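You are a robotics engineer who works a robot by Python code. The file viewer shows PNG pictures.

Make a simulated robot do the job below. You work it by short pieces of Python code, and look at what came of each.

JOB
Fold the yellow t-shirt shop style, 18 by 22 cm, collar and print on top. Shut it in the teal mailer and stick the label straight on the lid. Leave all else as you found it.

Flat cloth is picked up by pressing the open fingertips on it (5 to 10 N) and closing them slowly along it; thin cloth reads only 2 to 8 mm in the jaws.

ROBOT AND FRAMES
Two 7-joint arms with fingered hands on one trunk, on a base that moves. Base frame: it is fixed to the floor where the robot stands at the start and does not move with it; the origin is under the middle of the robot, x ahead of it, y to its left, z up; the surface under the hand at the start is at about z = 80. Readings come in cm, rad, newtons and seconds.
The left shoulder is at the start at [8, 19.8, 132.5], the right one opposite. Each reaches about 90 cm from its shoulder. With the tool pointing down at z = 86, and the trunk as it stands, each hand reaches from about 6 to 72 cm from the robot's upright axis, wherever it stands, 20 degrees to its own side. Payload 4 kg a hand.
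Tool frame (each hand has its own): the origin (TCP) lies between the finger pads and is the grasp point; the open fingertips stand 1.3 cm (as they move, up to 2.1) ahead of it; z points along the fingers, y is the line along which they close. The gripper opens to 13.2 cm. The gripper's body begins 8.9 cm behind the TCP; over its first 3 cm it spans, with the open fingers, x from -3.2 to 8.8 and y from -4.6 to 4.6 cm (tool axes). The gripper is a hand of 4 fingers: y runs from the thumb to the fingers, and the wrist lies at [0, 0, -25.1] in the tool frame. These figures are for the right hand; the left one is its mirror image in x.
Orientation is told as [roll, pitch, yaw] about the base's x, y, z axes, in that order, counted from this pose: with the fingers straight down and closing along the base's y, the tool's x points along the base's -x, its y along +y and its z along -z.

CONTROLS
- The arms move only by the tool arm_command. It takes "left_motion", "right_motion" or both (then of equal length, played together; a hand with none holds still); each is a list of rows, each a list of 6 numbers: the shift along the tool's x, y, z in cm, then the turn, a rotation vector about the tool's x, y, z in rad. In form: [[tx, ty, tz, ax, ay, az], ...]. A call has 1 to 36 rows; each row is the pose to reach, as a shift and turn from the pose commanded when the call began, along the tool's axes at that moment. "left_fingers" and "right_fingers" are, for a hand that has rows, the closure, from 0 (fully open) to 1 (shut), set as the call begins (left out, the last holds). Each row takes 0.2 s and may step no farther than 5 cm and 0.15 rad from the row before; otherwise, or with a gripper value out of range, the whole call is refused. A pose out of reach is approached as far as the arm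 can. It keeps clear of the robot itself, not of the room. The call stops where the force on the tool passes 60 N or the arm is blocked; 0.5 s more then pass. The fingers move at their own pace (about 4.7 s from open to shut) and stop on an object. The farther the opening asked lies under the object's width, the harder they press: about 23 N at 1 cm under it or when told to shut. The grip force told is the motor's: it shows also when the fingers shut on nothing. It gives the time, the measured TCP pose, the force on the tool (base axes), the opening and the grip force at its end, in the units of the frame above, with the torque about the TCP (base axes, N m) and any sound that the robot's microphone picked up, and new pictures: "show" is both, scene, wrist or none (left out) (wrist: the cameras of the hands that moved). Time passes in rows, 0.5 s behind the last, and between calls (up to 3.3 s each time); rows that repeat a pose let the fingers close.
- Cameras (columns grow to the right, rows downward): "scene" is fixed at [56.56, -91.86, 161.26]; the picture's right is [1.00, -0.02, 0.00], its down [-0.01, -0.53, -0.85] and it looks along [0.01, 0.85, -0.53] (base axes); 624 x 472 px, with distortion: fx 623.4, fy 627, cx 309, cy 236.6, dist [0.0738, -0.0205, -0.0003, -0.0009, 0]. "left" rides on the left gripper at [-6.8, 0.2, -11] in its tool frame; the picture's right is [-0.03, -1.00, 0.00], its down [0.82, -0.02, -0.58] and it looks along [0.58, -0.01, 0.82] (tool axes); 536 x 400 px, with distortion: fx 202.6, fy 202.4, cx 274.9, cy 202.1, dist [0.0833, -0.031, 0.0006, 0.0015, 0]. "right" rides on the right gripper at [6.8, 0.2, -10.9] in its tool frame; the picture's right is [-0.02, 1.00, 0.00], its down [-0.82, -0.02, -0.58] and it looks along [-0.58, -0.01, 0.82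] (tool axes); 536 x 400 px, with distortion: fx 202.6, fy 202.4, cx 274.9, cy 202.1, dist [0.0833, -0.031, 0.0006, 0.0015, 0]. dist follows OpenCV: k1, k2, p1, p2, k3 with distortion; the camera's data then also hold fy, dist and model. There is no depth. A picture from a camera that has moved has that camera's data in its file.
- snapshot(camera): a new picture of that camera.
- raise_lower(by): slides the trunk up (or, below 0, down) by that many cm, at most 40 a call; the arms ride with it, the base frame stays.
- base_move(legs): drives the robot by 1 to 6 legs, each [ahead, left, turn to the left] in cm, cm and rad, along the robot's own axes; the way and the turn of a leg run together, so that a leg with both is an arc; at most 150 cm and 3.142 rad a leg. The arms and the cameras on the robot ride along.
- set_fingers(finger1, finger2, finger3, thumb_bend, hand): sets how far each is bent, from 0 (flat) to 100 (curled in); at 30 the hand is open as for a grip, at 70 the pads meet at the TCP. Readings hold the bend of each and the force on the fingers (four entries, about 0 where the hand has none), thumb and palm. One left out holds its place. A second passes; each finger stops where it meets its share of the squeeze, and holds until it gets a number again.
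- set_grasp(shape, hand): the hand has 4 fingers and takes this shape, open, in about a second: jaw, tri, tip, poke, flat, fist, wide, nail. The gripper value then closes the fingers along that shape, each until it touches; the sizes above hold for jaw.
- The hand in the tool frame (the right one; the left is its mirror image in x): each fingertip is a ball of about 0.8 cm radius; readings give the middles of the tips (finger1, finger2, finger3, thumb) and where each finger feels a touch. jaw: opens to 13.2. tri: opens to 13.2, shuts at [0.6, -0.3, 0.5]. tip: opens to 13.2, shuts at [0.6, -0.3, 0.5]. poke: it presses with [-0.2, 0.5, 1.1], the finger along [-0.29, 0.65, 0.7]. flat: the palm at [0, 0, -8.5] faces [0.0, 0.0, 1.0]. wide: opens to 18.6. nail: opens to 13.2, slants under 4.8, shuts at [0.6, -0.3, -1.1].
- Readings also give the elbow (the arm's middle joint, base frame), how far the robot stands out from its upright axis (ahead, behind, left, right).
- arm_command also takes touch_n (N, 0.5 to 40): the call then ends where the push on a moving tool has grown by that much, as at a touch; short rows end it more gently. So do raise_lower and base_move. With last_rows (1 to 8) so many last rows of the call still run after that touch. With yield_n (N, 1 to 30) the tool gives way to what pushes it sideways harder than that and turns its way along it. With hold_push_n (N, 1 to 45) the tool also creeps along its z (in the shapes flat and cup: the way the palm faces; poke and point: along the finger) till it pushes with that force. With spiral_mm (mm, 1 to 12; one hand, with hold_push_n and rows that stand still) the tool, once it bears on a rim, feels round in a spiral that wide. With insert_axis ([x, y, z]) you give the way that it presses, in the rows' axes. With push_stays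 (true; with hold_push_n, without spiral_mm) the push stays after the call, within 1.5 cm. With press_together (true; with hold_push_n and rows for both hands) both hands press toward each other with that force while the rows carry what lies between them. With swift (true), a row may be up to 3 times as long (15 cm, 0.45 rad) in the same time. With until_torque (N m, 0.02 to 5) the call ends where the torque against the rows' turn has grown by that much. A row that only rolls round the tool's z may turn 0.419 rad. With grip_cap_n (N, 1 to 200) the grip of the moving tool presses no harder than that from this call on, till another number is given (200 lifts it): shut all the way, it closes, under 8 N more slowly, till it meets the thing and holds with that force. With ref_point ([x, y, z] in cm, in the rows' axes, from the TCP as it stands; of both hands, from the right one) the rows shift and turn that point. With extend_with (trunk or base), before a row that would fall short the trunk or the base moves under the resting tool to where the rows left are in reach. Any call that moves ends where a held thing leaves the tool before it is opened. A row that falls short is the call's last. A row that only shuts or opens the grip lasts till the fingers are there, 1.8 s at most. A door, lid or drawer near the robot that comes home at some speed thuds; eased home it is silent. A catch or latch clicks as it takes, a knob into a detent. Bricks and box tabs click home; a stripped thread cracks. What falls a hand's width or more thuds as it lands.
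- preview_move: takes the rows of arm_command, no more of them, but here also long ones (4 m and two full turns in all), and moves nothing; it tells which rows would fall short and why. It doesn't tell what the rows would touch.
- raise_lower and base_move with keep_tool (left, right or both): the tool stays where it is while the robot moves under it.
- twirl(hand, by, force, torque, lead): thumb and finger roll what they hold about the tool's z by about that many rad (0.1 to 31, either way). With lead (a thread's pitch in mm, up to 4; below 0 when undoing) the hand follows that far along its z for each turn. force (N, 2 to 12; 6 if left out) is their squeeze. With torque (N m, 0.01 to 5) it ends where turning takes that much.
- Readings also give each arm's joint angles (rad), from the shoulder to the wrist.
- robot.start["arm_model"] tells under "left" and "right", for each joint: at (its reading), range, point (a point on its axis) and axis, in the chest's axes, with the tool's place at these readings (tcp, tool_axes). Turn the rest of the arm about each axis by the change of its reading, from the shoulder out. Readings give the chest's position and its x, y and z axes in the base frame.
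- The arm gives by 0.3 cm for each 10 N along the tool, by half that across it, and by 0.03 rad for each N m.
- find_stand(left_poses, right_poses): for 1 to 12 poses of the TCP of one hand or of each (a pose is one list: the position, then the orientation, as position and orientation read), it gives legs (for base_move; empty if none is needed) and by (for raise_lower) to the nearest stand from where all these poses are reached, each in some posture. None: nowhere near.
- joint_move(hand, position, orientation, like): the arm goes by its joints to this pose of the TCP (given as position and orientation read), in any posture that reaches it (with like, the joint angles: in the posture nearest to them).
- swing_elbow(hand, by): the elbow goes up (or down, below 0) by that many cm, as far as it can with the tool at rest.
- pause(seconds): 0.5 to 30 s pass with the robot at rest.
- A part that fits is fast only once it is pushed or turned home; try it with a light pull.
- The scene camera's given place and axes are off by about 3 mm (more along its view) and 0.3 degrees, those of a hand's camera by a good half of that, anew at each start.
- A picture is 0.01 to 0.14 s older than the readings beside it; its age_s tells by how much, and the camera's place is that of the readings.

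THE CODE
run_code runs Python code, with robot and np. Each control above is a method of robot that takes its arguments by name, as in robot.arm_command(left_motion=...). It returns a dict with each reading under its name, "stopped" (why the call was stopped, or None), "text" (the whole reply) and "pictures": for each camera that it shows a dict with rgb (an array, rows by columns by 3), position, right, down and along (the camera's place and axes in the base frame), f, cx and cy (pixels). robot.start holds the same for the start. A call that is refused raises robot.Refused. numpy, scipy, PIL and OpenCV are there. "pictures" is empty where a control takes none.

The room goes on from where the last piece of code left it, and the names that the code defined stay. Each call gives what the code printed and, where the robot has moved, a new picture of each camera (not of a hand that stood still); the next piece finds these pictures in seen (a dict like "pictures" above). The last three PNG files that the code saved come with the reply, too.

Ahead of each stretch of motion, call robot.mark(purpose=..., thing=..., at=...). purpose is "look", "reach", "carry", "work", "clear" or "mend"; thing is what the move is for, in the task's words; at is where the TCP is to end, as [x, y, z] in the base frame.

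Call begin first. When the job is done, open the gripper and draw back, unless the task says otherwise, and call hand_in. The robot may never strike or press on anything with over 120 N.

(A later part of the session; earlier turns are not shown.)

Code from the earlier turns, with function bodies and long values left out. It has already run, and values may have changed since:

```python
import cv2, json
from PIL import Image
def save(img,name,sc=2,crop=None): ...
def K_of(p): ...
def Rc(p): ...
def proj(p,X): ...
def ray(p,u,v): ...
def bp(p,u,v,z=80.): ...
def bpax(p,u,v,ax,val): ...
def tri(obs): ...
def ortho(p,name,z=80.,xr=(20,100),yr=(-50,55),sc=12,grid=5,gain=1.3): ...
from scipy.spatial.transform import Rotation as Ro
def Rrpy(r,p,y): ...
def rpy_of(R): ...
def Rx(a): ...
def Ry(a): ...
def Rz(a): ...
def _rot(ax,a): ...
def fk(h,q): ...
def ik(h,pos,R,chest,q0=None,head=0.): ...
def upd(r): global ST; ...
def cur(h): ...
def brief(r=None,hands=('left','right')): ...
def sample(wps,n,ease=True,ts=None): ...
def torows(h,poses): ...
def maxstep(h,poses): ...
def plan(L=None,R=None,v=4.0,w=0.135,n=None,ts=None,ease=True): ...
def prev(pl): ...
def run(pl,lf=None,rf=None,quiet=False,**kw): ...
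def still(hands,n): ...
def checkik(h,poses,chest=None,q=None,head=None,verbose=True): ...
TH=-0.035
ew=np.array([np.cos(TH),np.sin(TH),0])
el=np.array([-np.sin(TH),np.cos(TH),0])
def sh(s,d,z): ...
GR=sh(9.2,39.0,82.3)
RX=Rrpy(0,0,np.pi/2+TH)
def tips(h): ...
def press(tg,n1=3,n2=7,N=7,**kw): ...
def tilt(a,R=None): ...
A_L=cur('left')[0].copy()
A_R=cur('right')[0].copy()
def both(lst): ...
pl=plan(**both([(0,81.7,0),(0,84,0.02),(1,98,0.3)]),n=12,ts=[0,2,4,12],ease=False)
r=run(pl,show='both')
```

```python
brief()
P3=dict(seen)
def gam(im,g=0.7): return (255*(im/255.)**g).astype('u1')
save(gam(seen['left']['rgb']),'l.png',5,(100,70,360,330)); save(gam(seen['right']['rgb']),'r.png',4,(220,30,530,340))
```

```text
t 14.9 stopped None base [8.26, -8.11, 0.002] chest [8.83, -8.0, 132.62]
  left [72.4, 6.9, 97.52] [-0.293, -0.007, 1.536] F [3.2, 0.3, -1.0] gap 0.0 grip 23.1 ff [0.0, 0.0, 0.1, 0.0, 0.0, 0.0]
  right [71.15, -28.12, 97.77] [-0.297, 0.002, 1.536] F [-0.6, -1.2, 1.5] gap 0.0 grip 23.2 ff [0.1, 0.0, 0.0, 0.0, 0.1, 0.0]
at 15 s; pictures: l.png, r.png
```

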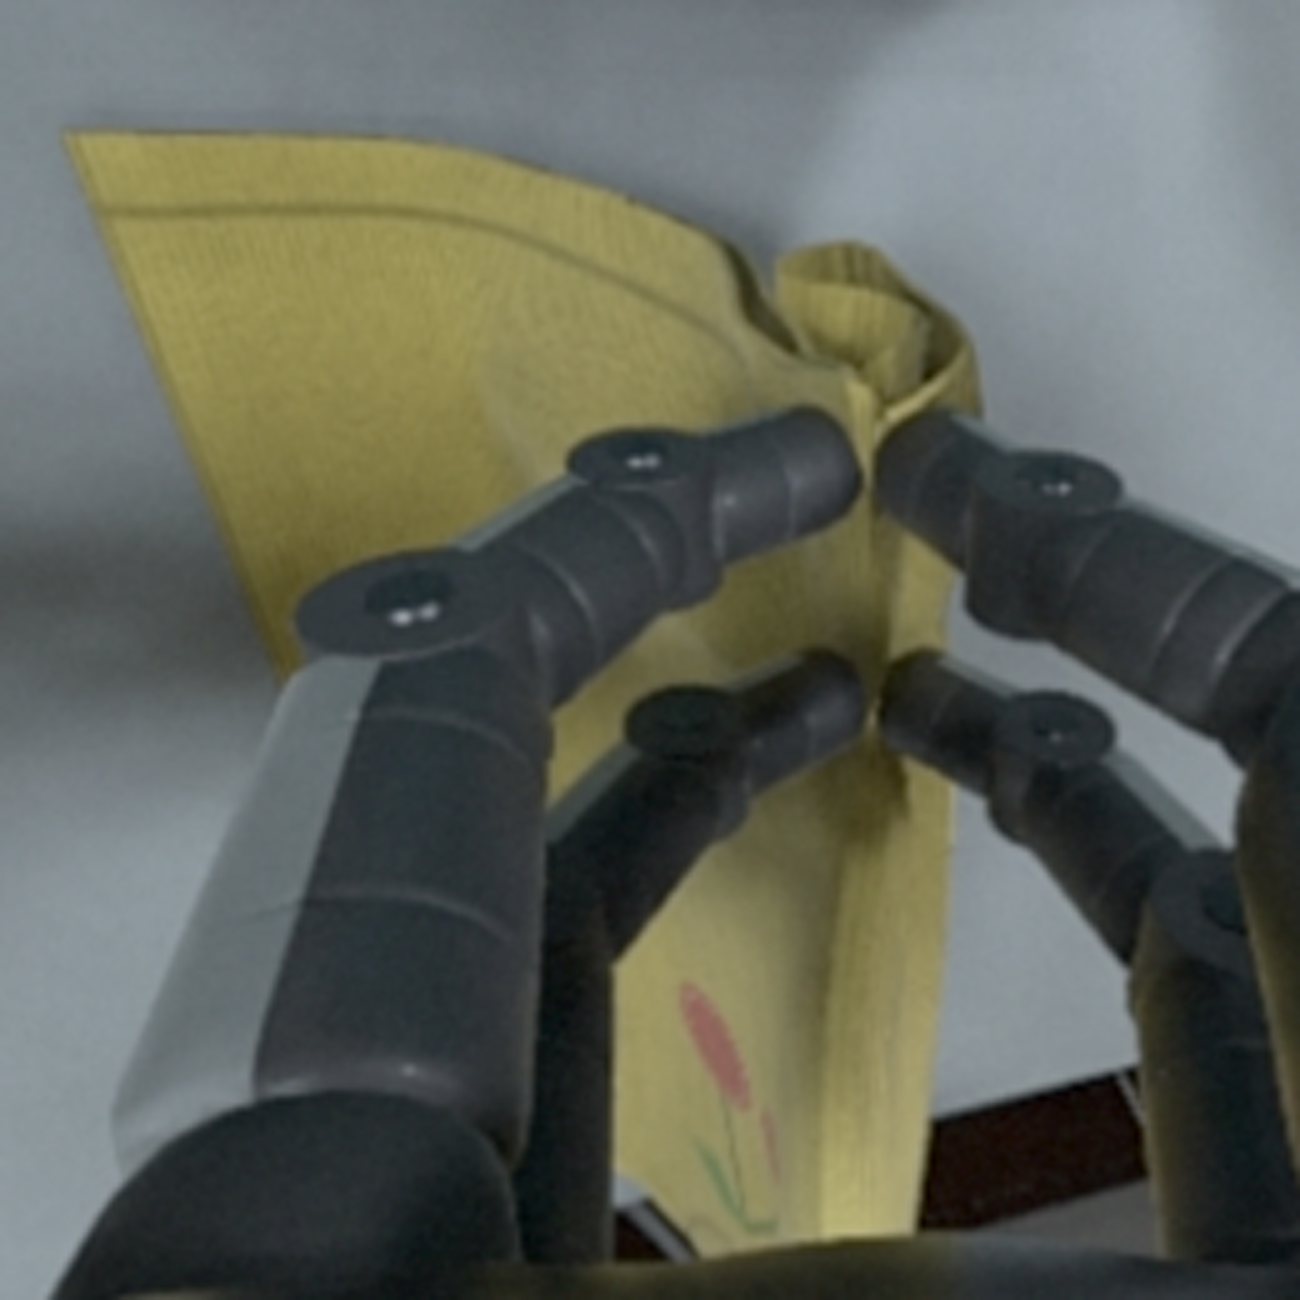

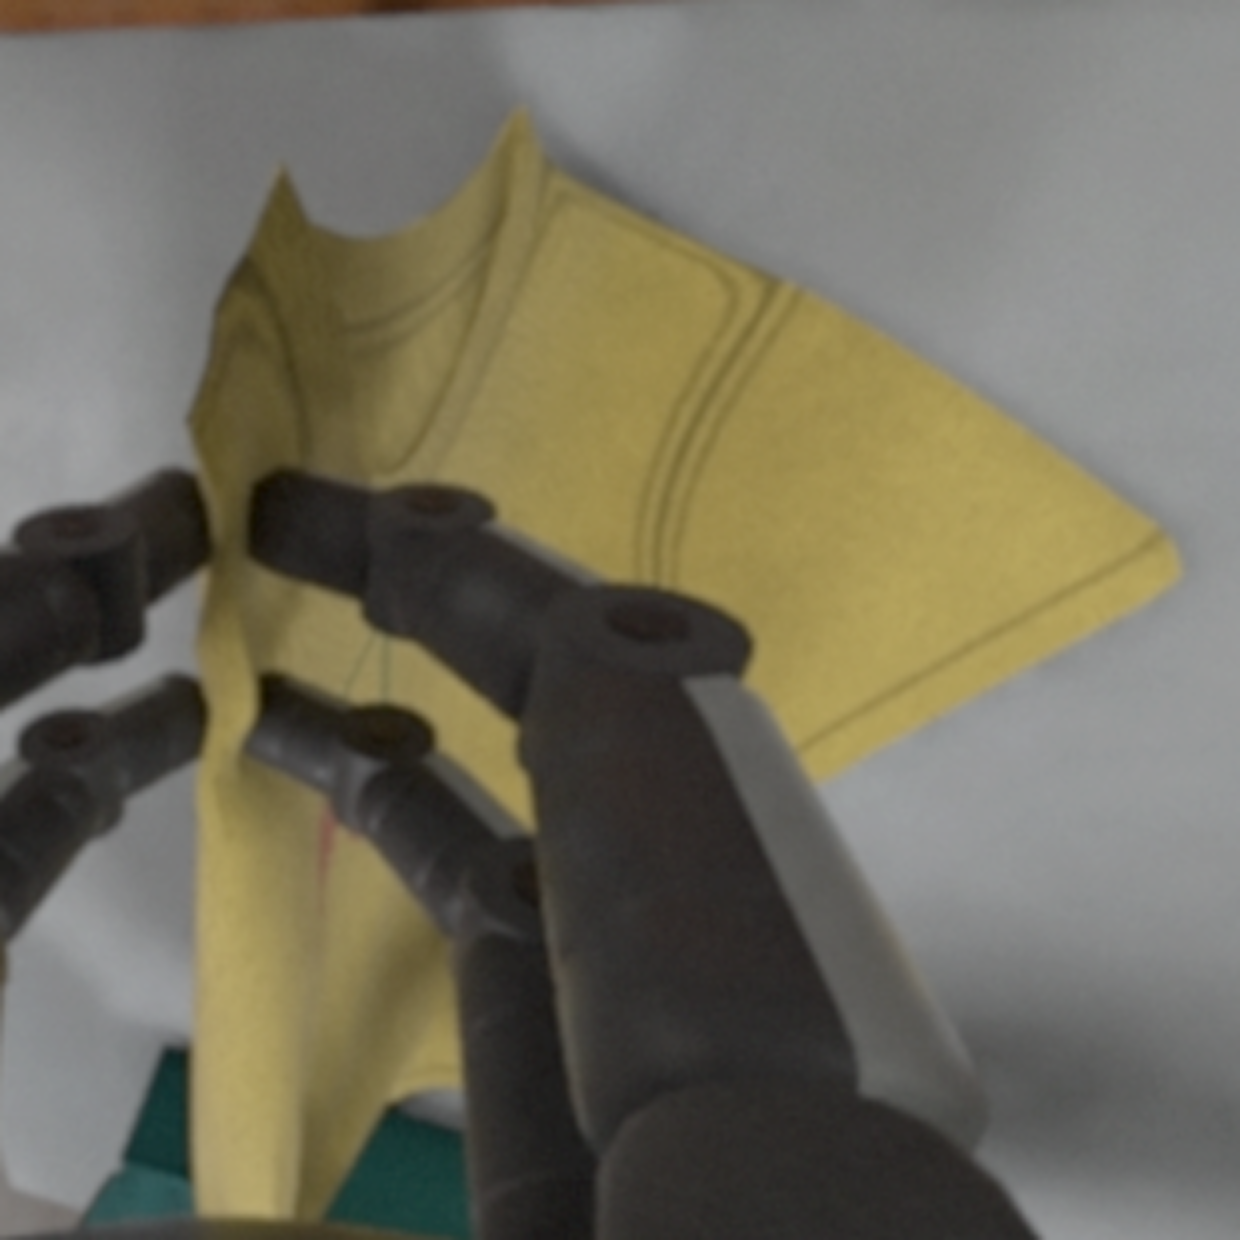

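```python
robot.mark(purpose='work',thing='yellow t-shirt',at=[float(A_R[0]+6),float(A_R[1]),118.])
pl=plan(**both([(3.5,108,0.5),(6,118,0.7)]),n=12)
prev(pl)
r=run(pl,show='both')
P4=r['pictures']
save(gam(P4['scene']['rgb']),'s.png',2.5,(200,60,560,472))
```

```text
12 rows: every row is in reach
left fingertips at the last pose, as now bent (base frame): [[77.0, 8.7, 116.9], [76.9, 5.1, 117.0], [78.1, 5.0, 117.9], [78.2, 8.6, 117.9]]
right fingertips at the last pose, as now bent (base frame): [[75.7, -30.2, 117.0], [76.0, -26.6, 117.1], [77.3, -26.6, 118.1], [77.0, -30.2, 118.1]]
t 18.1 stopped None base [8.26, -8.11, 0.002] chest [8.9, -8.0, 132.61]
  left [77.49, 6.84, 118.06] [-0.698, 0.002, 1.536] F [3.2, 0.8, -1.1] gap 0.0 grip 23.0 ff [0.0, 0.1, 0.0, 0.0, 0.1, 0.0]
  right [76.23, -28.41, 118.01] [-0.698, 0.0, 1.531] F [-2.1, -1.5, 2.1] gap 0.0 grip 22.8 ff [0.1, 0.1, 0.1, 0.0, 0.0, 0.1]
at 18 s; pictures: scene, right, left, s.png
```

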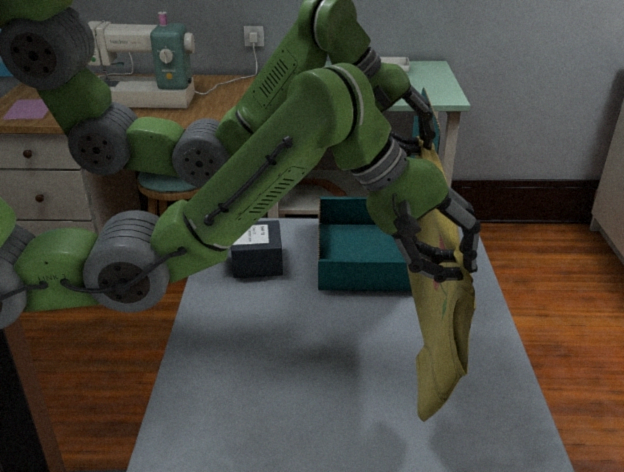

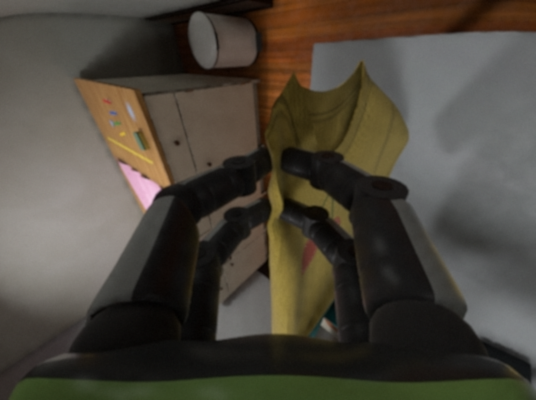

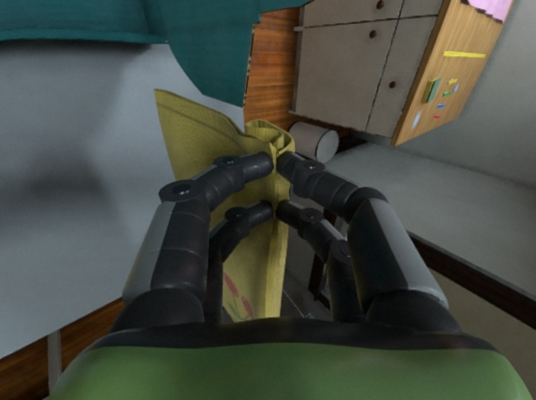

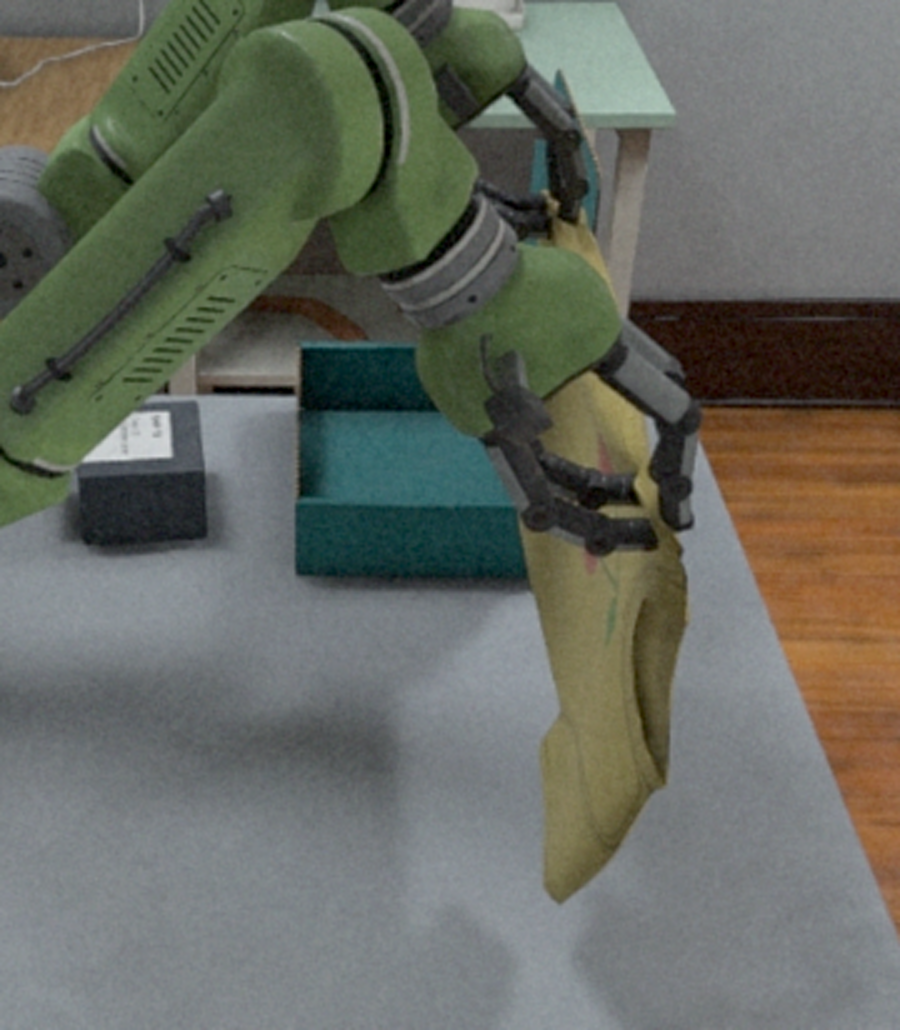

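```python
print('sleeve tip',bpax(P4['scene'],424,421,1,-22))
full=plan(**both([(4,113.8,0.7),(-1.5,110,0.72),(-9,103,0.75),(-22,90,0.6),(-30,82.7,0.4)]),n=30)
for h in full: checkik(h,full[h])
prev(full)
robot.mark(purpose='work',thing='yellow t-shirt',at=[float(A_R[0]-9),float(A_R[1]),103.])
pl=plan(**both([(4,113.8,0.7),(-1.5,110,0.72),(-9,103,0.75)]),n=13)
r=run(pl,show='both')
save(gam(r['pictures']['scene']['rgb']),'s.png',2.5,(200,160,560,472))
```

```text
sleeve tip [ 76.3  -22.    82.61]
left err [0. 0. 0. 0. 0. 0. 0. 0. 0. 0. 0. 0. 0. 0. 0. 0. 0. 0. 0. 0. 0. 0. 0. 0.
 0. 0. 0. 0. 0. 0.] qend [-0.22 -0.78  0.36  2.17  2.58  1.63 -0.3 ]
right err [0. 0. 0. 0. 0. 0. 0. 0. 0. 0. 0. 0. 0. 0. 0. 0. 0. 0. 0. 0. 0. 0. 0. 0.
 0. 0. 0. 0. 0. 0.] qend [-0.07 -1.13  0.81  1.92  2.69  1.43 -0.3 ]
30 rows: every row is in reach
left fingertips at the last pose, as now bent (base frame): [[40.8, 9.9, 81.7], [40.8, 6.3, 81.6], [42.3, 6.2, 82.1], [42.4, 9.8, 82.1]]
right fingertips at the last pose, as now bent (base frame): [[39.5, -28.9, 81.8], [39.9, -25.3, 81.8], [41.4, -25.3, 82.3], [41.2, -28.9, 82.3]]
t 21.5 stopped None base [8.26, -8.11, 0.002] chest [8.64, -7.99, 132.47]
  left [62.56, 7.28, 102.92] [-0.754, 0.0, 1.534] F [1.8, 1.6, -3.0] gap 0.0 grip 22.7 ff [0.1, 0.1, 0.0, 0.0, 0.0, 0.0]
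  right [61.23, -27.79, 102.9] [-0.754, -0.002, 1.541] F [-2.1, -2.1, 3.5] gap 0.0 grip 22.6 ff [0.0, 0.0, 0.0, 0.0, 0.0, 0.0]
at 22 s; pictures: scene, right, left, s.png
```

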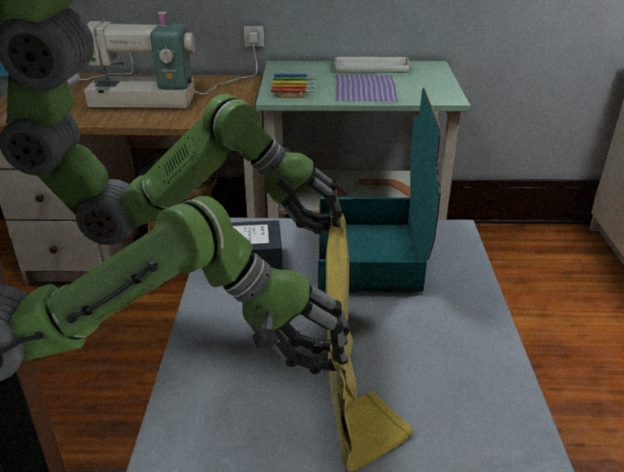

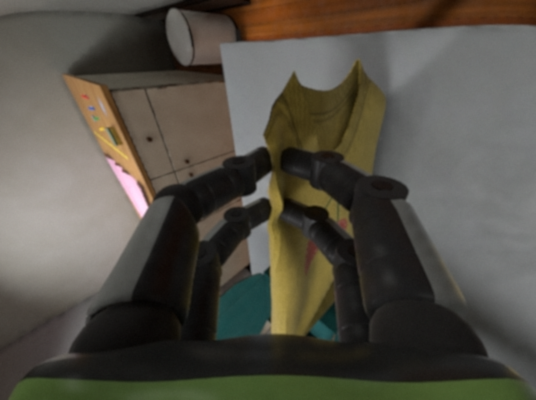

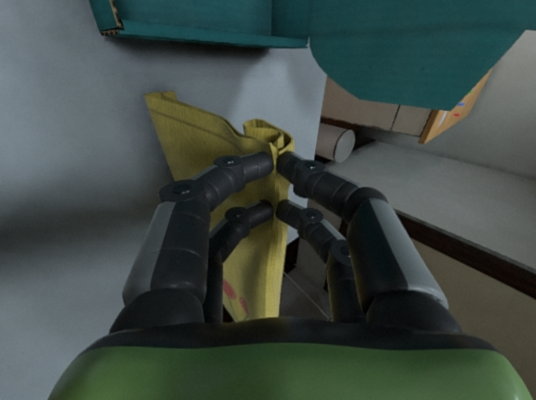

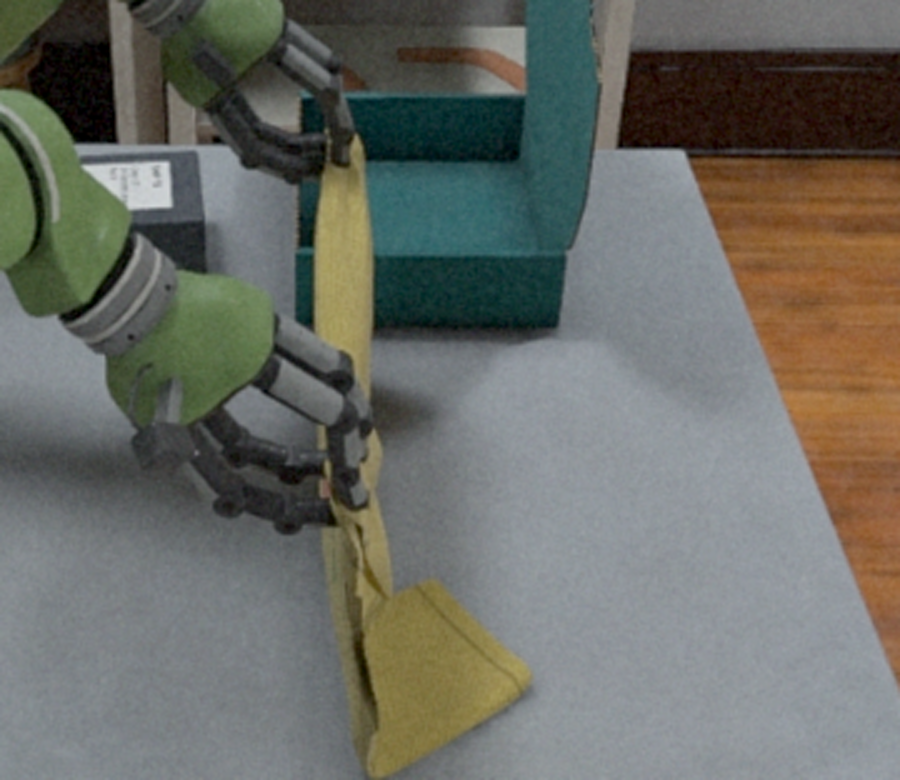

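```python
robot.mark(purpose='work',thing='yellow t-shirt',at=[float(A_R[0]-30),float(A_R[1]+1),82.7])
pl=plan(**both([(-23,90,0.6),(-30.3,82.7,0.4)]),n=18)
r=run(pl,show='both')
save(gam(r['pictures']['scene']['rgb']),'s.png',3,(130,250,460,472))
save(gam(r['pictures']['left']['rgb']),'l.png',2.5); save(gam(r['pictures']['right']['rgb']),'r.png',2.5)
print(tips('left'),tips('right'))
```

```text
t 26.6 stopped None base [8.26, -8.11, 0.002] chest [8.46, -7.98, 132.2]
  left [41.17, 8.04, 82.67] [-0.401, 0.005, 1.539] F [2.9, 0.9, -1.9] gap 0.0 grip 23.0 ff [0.0, 0.0, 0.1, 0.0, 0.0, 0.0]
  right [39.87, -27.04, 82.78] [-0.4, -0.002, 1.536] F [0.1, -1.8, 2.4] gap 0.0 grip 22.7 ff [0.0, 0.0, 0.1, 0.0, 0.0, 0.1]
[[40.4   9.81 81.8 ]
 [40.4   6.18 81.78]
 [41.8   6.23 82.24]
 [41.96  9.83 82.33]] [[ 39.13 -28.79  82.01]
 [ 39.38 -25.23  82.05]
 [ 40.82 -25.29  82.55]
 [ 40.68 -28.94  82.48]]
at 27 s; pictures: scene, right, left, s.png, l.png, r.png
```

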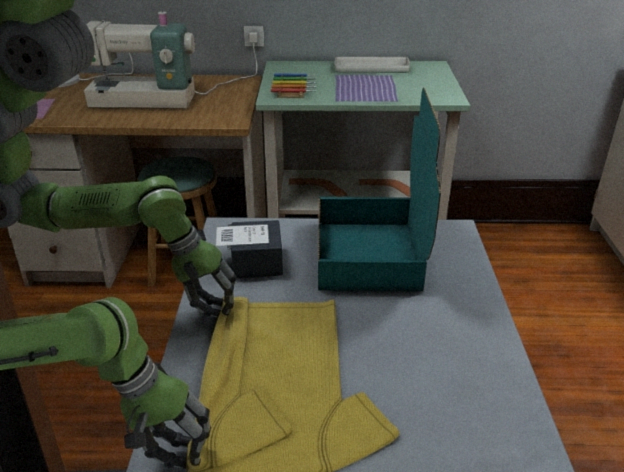

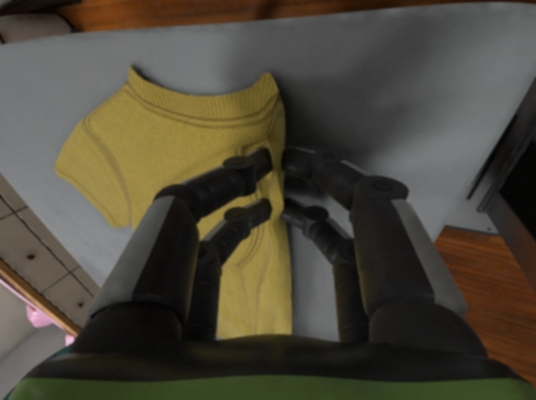

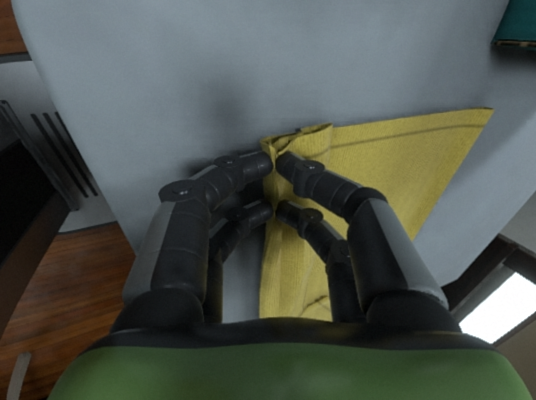

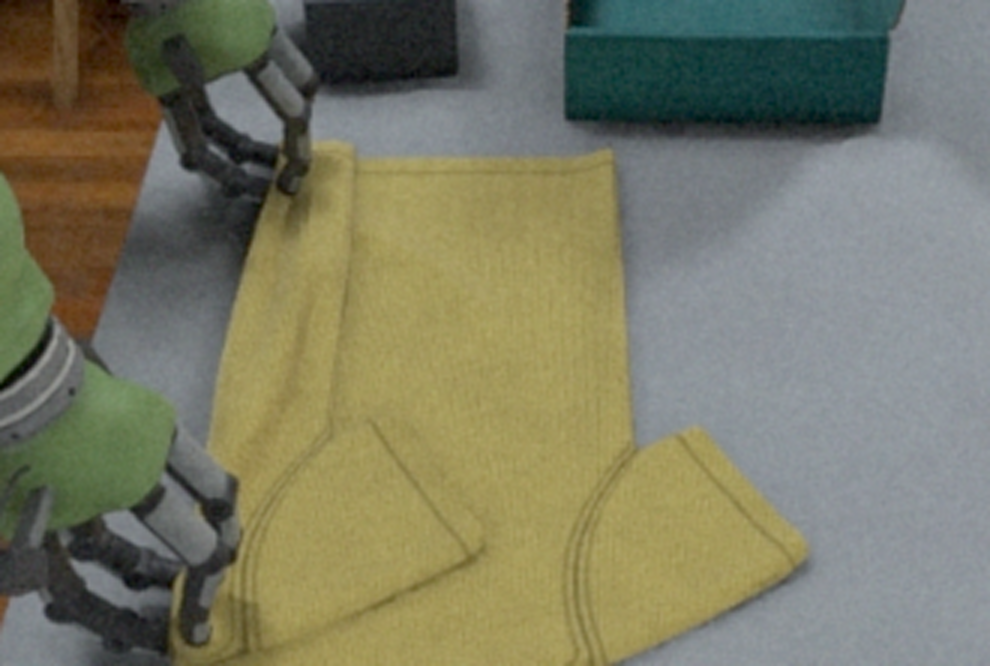

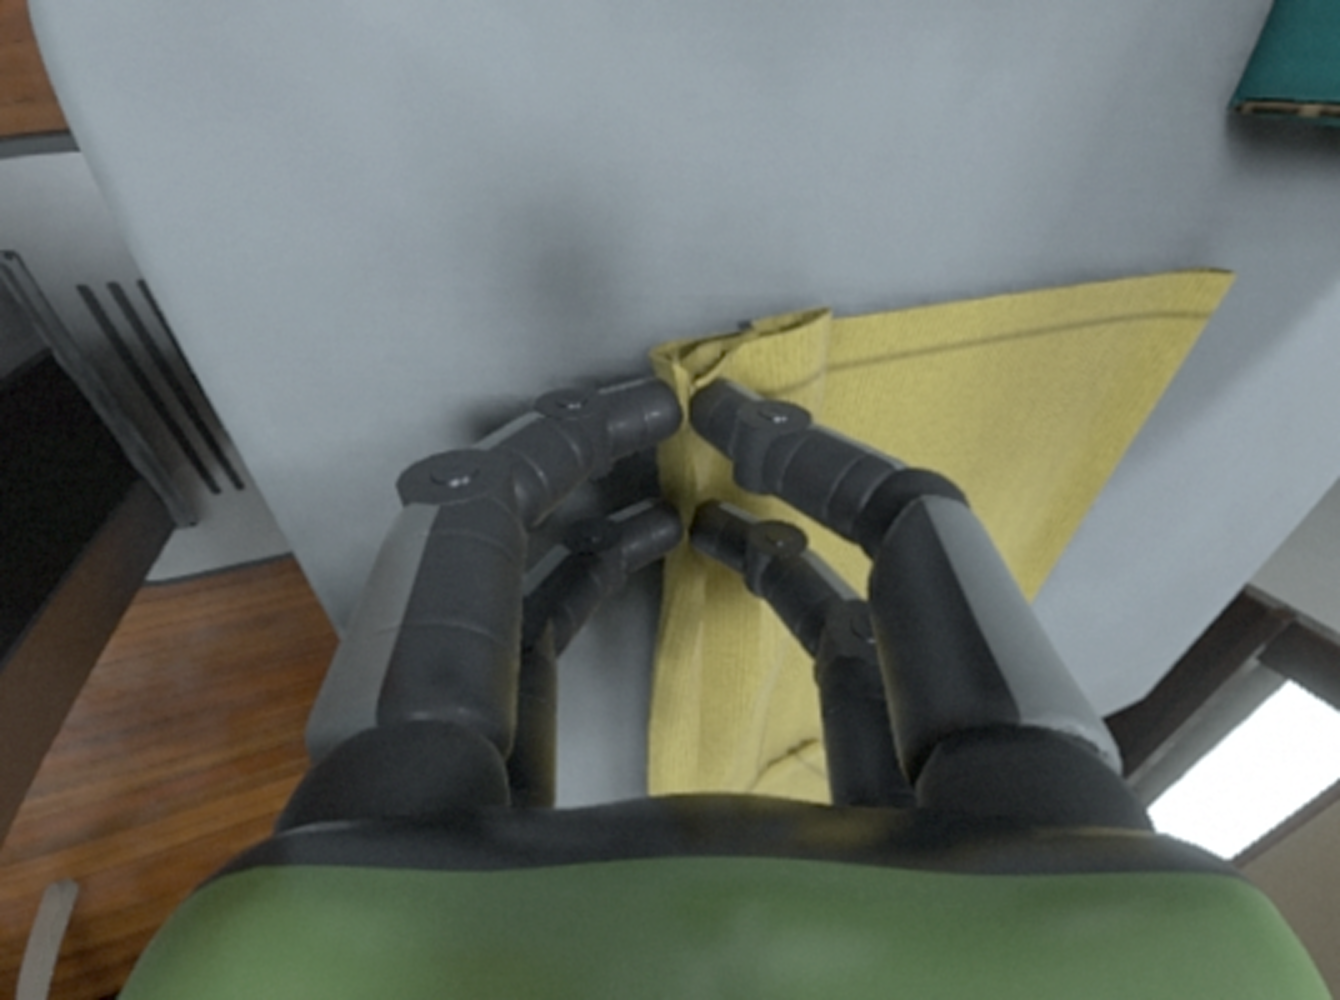

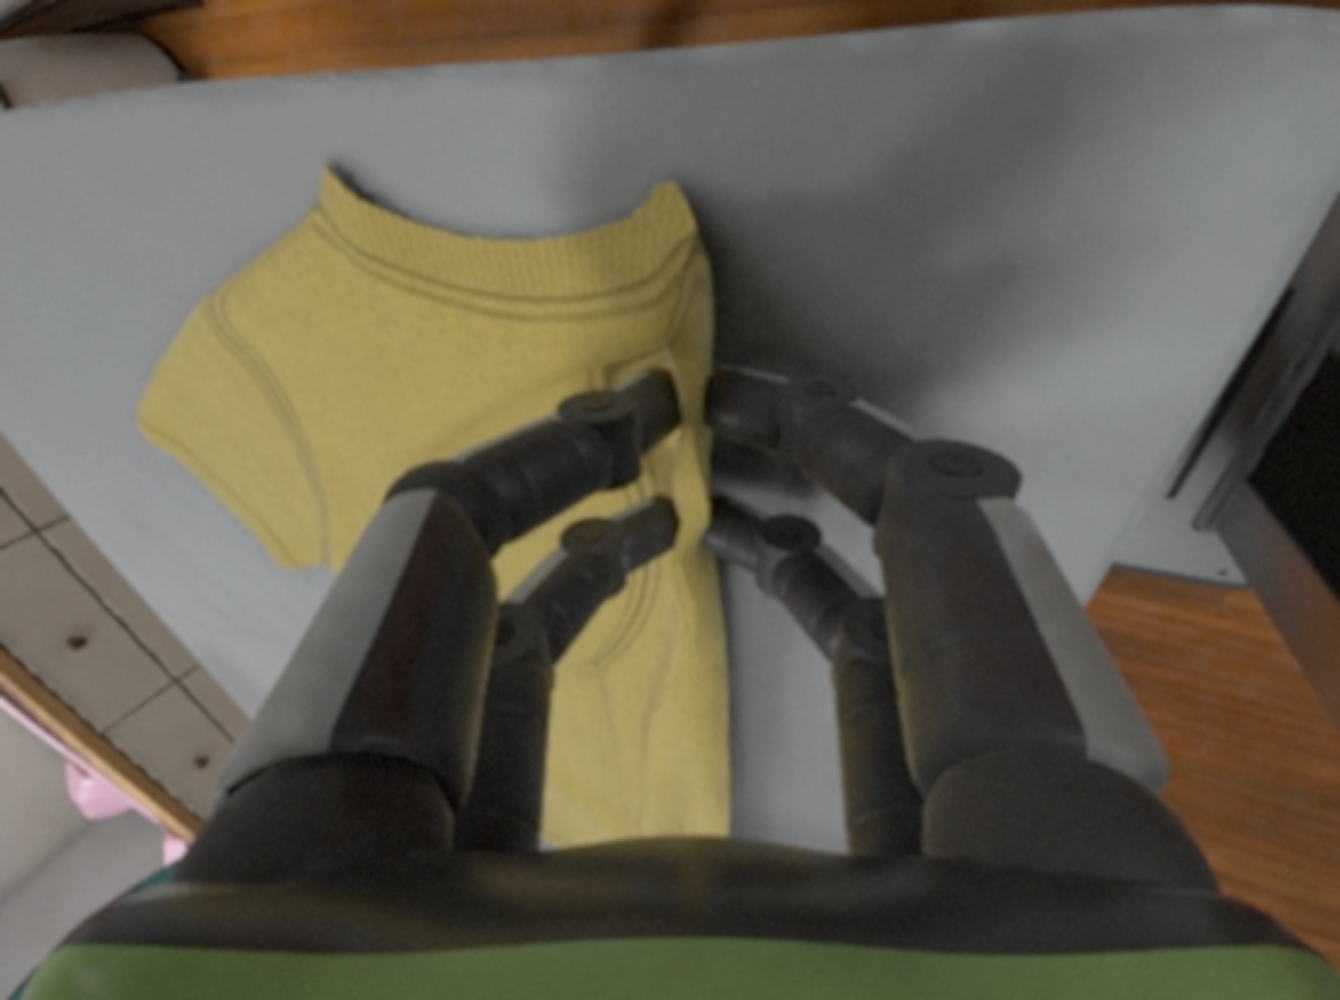

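```python
robot.mark(purpose='clear',thing='yellow t-shirt',at=[float(A_R[0]-22),float(A_R[1]+1),93.])
pl=plan(**both([(-31.0,82.8,0.4),(-32.0,83.4,0.4),(-32,87,0.35),(-28,91.5,0.28),(-22,93,0.2)]),n=14,ts=[0,3,6,9,11.5,14],ease=False)
r=run(pl,lf=0.72,rf=0.72,show='both')
P5=r['pictures']
ortho(P5['scene'],'o0.png',z=80.6,xr=(30,85),yr=(-38,20),sc=16)
ortho(P5['left'],'o1.png',z=80.6,xr=(30,85),yr=(-38,20),sc=16); ortho(P5['right'],'o2.png',z=80.6,xr=(30,85),yr=(-38,20),sc=16)
```

```text
t 30.5 stopped None base [8.26, -8.11, 0.002] chest [8.68, -7.99, 132.58]
  left [49.76, 7.68, 92.95] [-0.201, -0.003, 1.529] F [2.3, 1.5, -1.1] gap 3.74 grip 0.1 ff [0.1, 0.1, 0.1, 0.0, 0.0, 0.1]
  right [48.43, -27.4, 92.87] [-0.201, 0.003, 1.531] F [-1.7, -1.4, 2.7] gap 3.77 grip 0.0 ff [0.1, 0.1, 0.0, 0.0, 0.1, 0.0]
at 31 s; pictures: scene, right, left, o0.png, o1.png, o2.png
```

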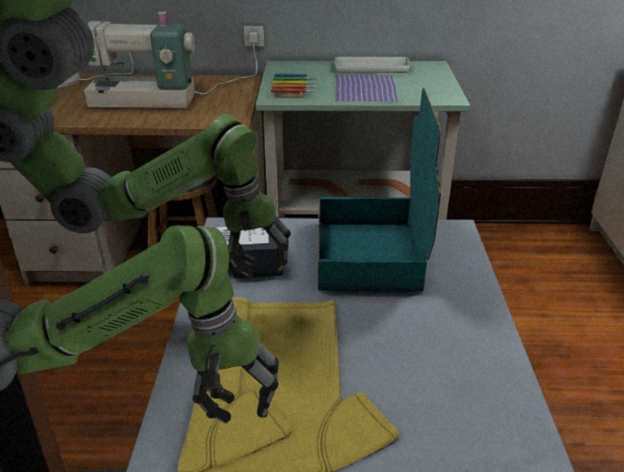

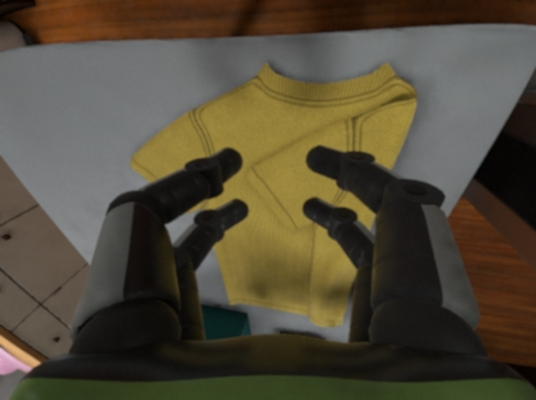

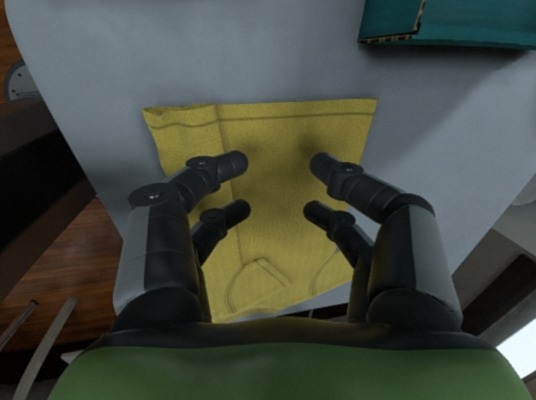

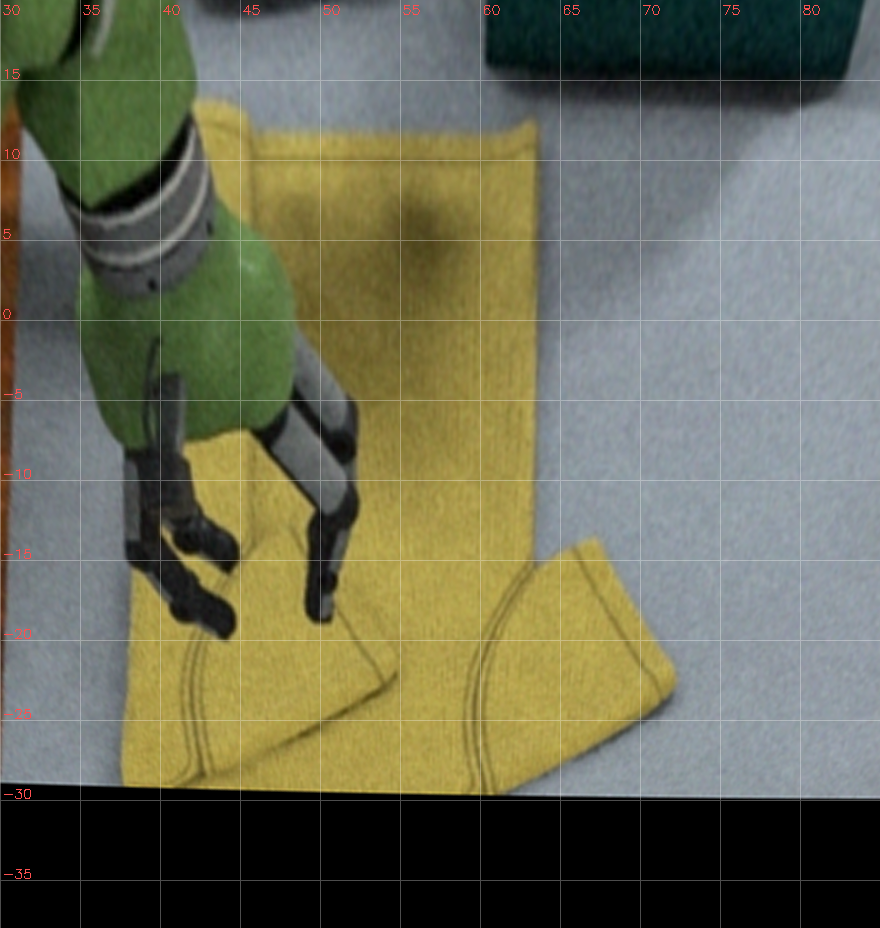

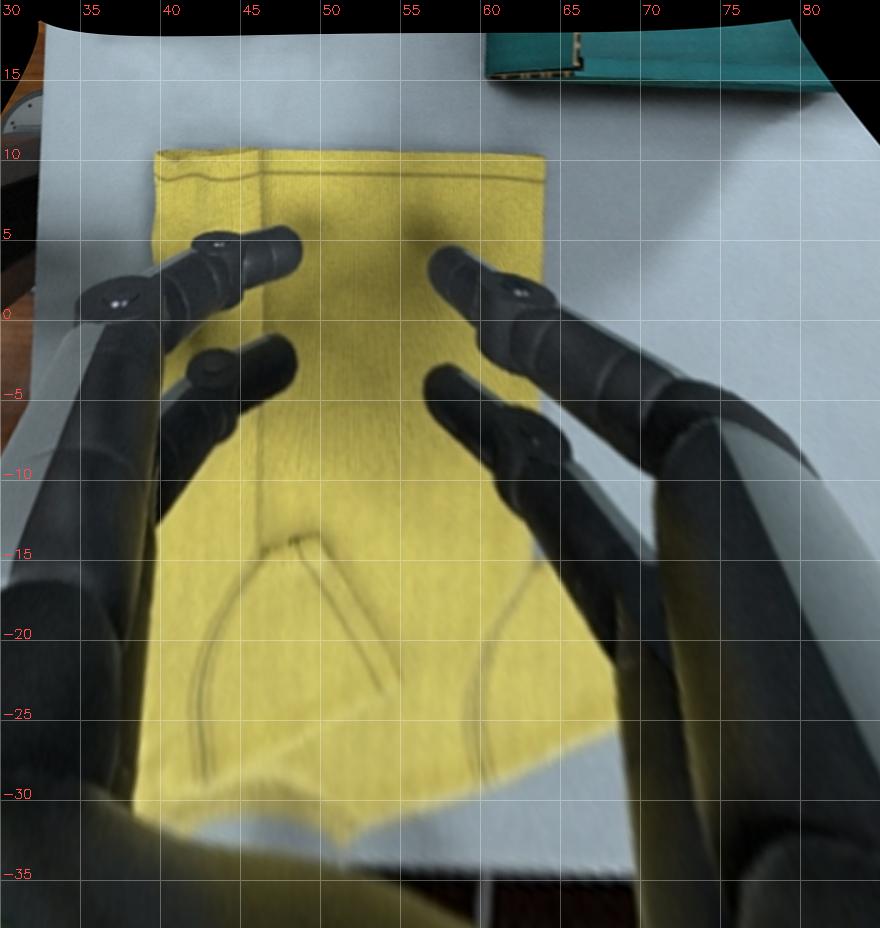

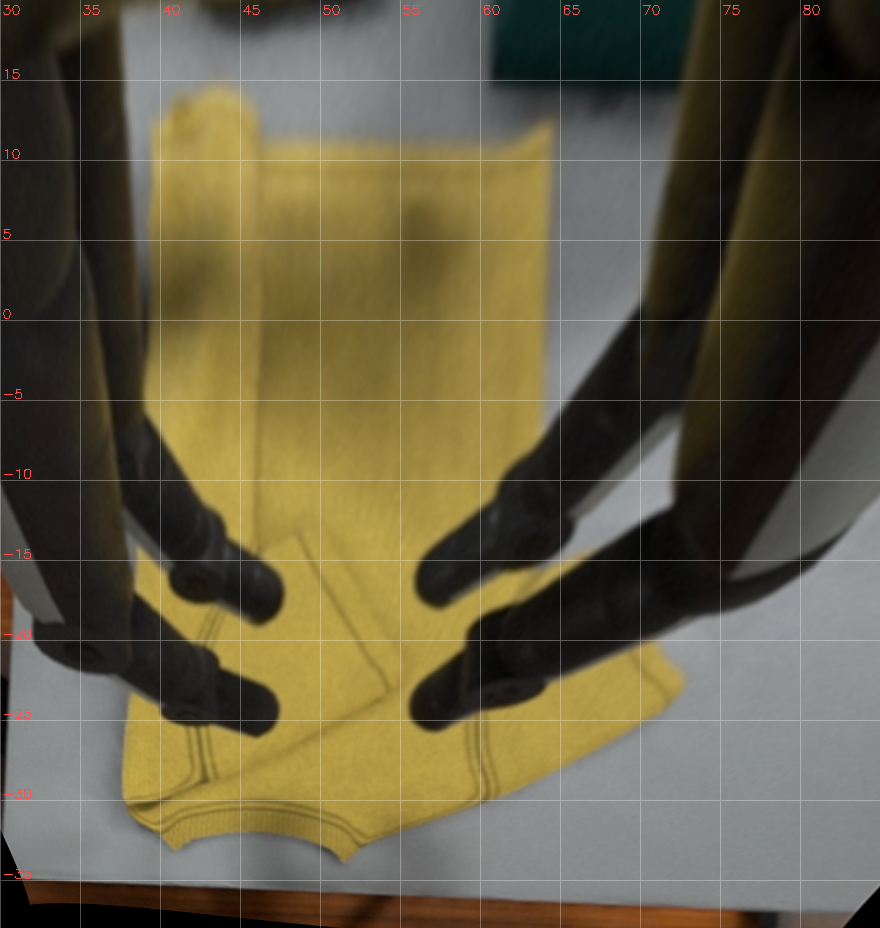

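```python
def Rn(ang,t=0.):
    """closing along the horizontal direction ang; fingers tilted by t toward that direction"""
    return Ro.from_rotvec(-t*np.array([-np.sin(ang),np.cos(ang),0])).as_matrix()@Rrpy(0,0,np.pi/2+ang)
nrm=np.array([.863,.505]); cd=np.array([-.505,.863])
gR=np.array([72.5,-22.5])+3.7*cd-2.7*nrm; gL=np.array([61.25,7.1]); print(gL,gR)
robot.mark(purpose='reach',thing='yellow t-shirt',at=[float(gR[0]),float(gR[1]),81.6])
pl=plan(L=[([gL[0]-2.5,gL[1],88.5],Rn(TH,0.05)),([*gL,83.2],Rn(TH))],R=[([gR[0]-4,gR[1]-1.5,89],Rn(.42,0.05)),([*gR,83.2],Rn(.53))],n=11)
prev(pl)
r=run(pl,lf=0.755,rf=0.755,show='both')
P6=r['pictures']
def draw_tips(p,h,z=80.4):
    im=gam(p['rgb'],.8).copy(); im=cv2.resize(im,None,fx=2.5,fy=2.5,interpolation=cv2.INTER_CUBIC)
    T=tips(h); T[:,2]=z
    for u,v in proj(p,T): cv2.circle(im,(int(u*2.5+.75),int(v*2.5+.75)),5,(255,0,0),-1)
    return im
Image.fromarray(draw_tips(P6['left'],'left')[100:750,250:1100]).save('l.png'); Image.fromarray(draw_tips(P6['right'],'right')[100:750,250:1100]).save('r.png')
```

```text
[61.25  7.1 ] [ 68.3  -20.67]
11 rows: every row is in reach
left fingertips at the last pose, as now bent (base frame): [[58.4, 9.0, 82.7], [58.3, 5.4, 82.7], [63.7, 5.3, 82.7], [63.8, 8.9, 82.7]]
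right fingertips at the last pose, as now bent (base frame): [[66.9, -23.5, 82.8], [65.0, -20.4, 82.7], [69.6, -17.7, 82.8], [71.4, -20.8, 82.8]]
t 33.7 stopped None base [8.26, -8.11, 0.002] chest [8.87, -7.97, 132.58]
  left [61.16, 7.14, 83.15] [0.002, -0.004, 1.536] F [1.6, 0.8, 0.4] gap 3.13 grip 0.0 ff [0.1, 0.1, 0.0, 0.1, 0.1, 0.0]
  right [68.23, -20.61, 83.19] [0.003, -0.004, 2.101] F [-2.0, -1.6, 2.7] gap 3.09 grip 0.0 ff [0.0, 0.0, 0.0, 0.1, 0.1, 0.1]
at 34 s; pictures: scene, right, left, l.png, r.png
```

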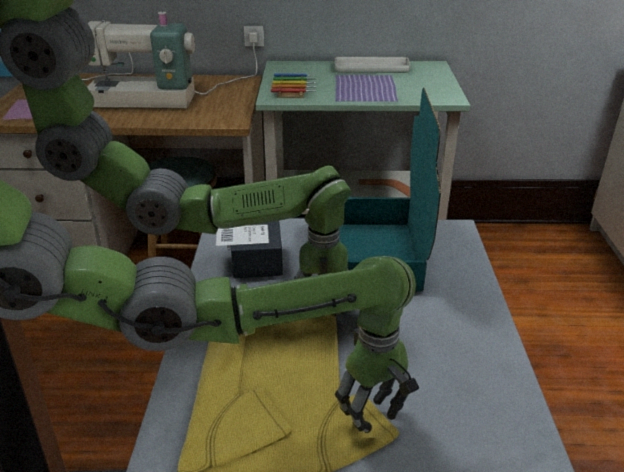

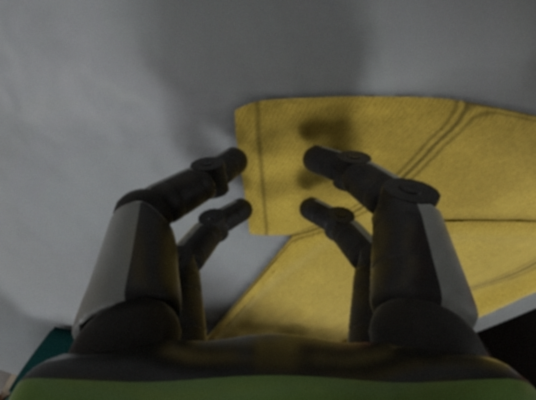

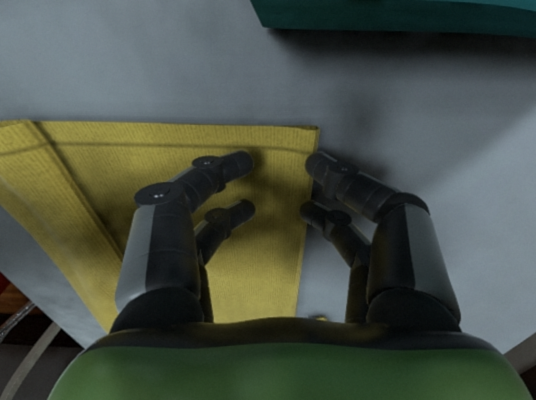

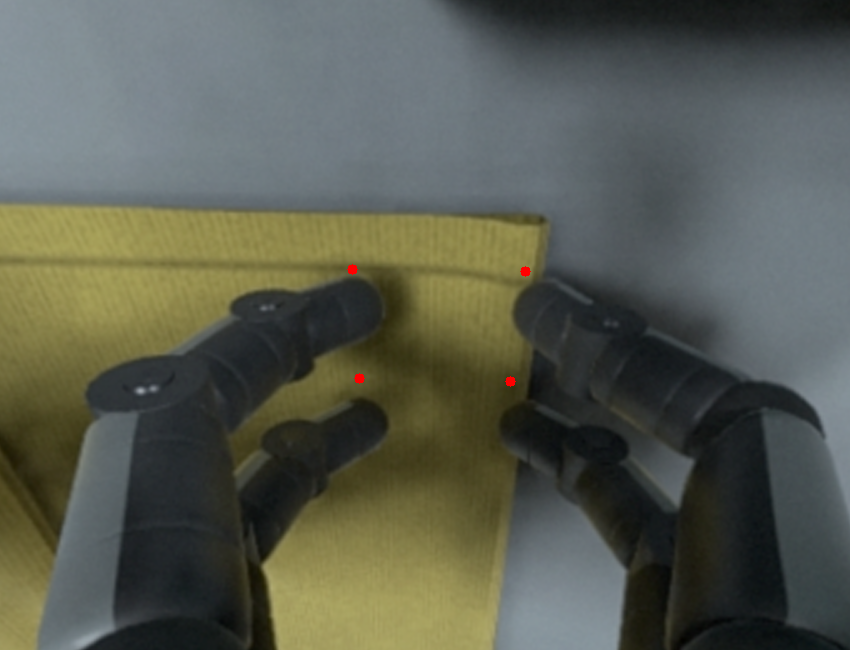

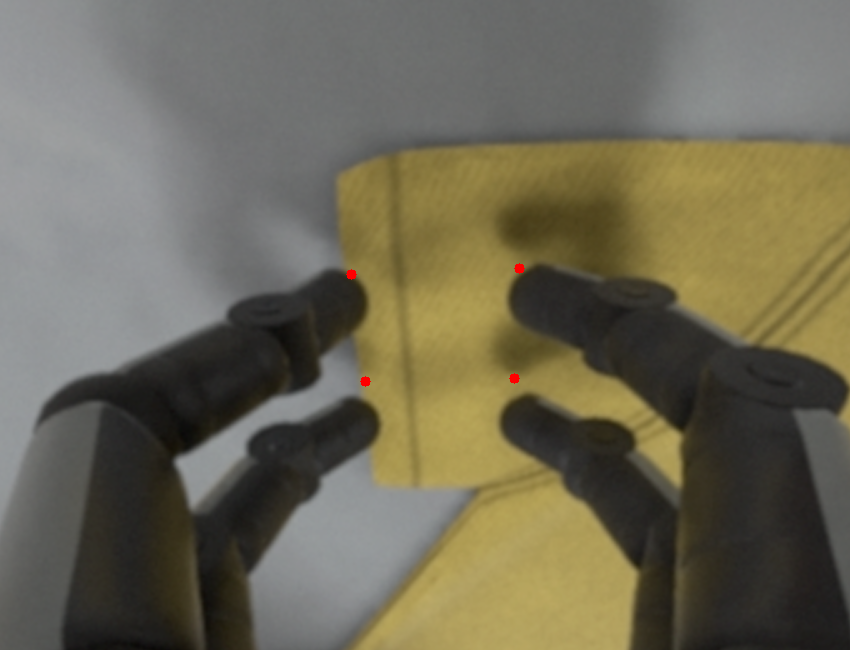

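```python
gR=gR-0.3*nrm-0.6*cd; gL=gL+[-0.15,0]
r=press({'left':([*gL,81.45],Rn(TH)),'right':([*gR,81.45],Rn(.53))},n1=3,n2=2,N=7)
robot.mark(purpose='work',thing='yellow t-shirt',at=[float(gR[0]-1),float(gR[1]-.6),81.6])
pl={}
for h,d in (('left',ew),('right',np.r_[nrm,0])):
    p,R=cur(h); pl[h]=[(p-d*1.1*min(1,(i+1)/5),R) for i in range(7)]
r=run(pl,lf=1,rf=1,hold_push_n=7,show='both')
P7=r['pictures']
save(gam(P7['right']['rgb']),'r.png',4,(130,50,430,300)); save(gam(P7['left']['rgb']),'l.png',4,(130,50,430,300))
ortho(P7['scene'],'o0.png',z=80.6,xr=(30,85),yr=(-32,15),sc=16)
```

```text
t 35.2 stopped None base [8.26, -8.11, 0.002] chest [8.68, -7.98, 132.58]
  left [61.16, 7.11, 81.59] [0.0, 0.005, 1.536] F [2.0, 2.4, 8.3] gap 3.16 grip 0.0 ff [0.0, 0.1, 0.1, 0.0, 0.0, 0.1]
  right [68.31, -21.36, 81.78] [-0.003, 0.0, 2.101] F [-1.9, -1.4, 3.6] gap 3.09 grip 0.0 ff [0.0, 0.1, 0.0, 0.0, 0.0, 0.0]
t 37.1 stopped None base [8.26, -8.11, 0.002] chest [8.65, -7.96, 132.59]
  left [60.07, 7.09, 81.7] [-0.003, 0.009, 1.536] F [4.0, 1.3, 6.7] gap 0.0 grip 22.8 ff [0.1, 0.0, 0.0, 0.1, 0.0, 0.1]
  right [67.48, -21.91, 81.74] [-0.007, 0.0, 2.101] F [-1.5, -0.7, 9.2] gap 0.0 grip 22.5 ff [0.0, 0.0, 0.1, 0.0, 0.0, 0.1]
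at 37 s; pictures: scene, right, left, r.png, l.png, o0.png
```

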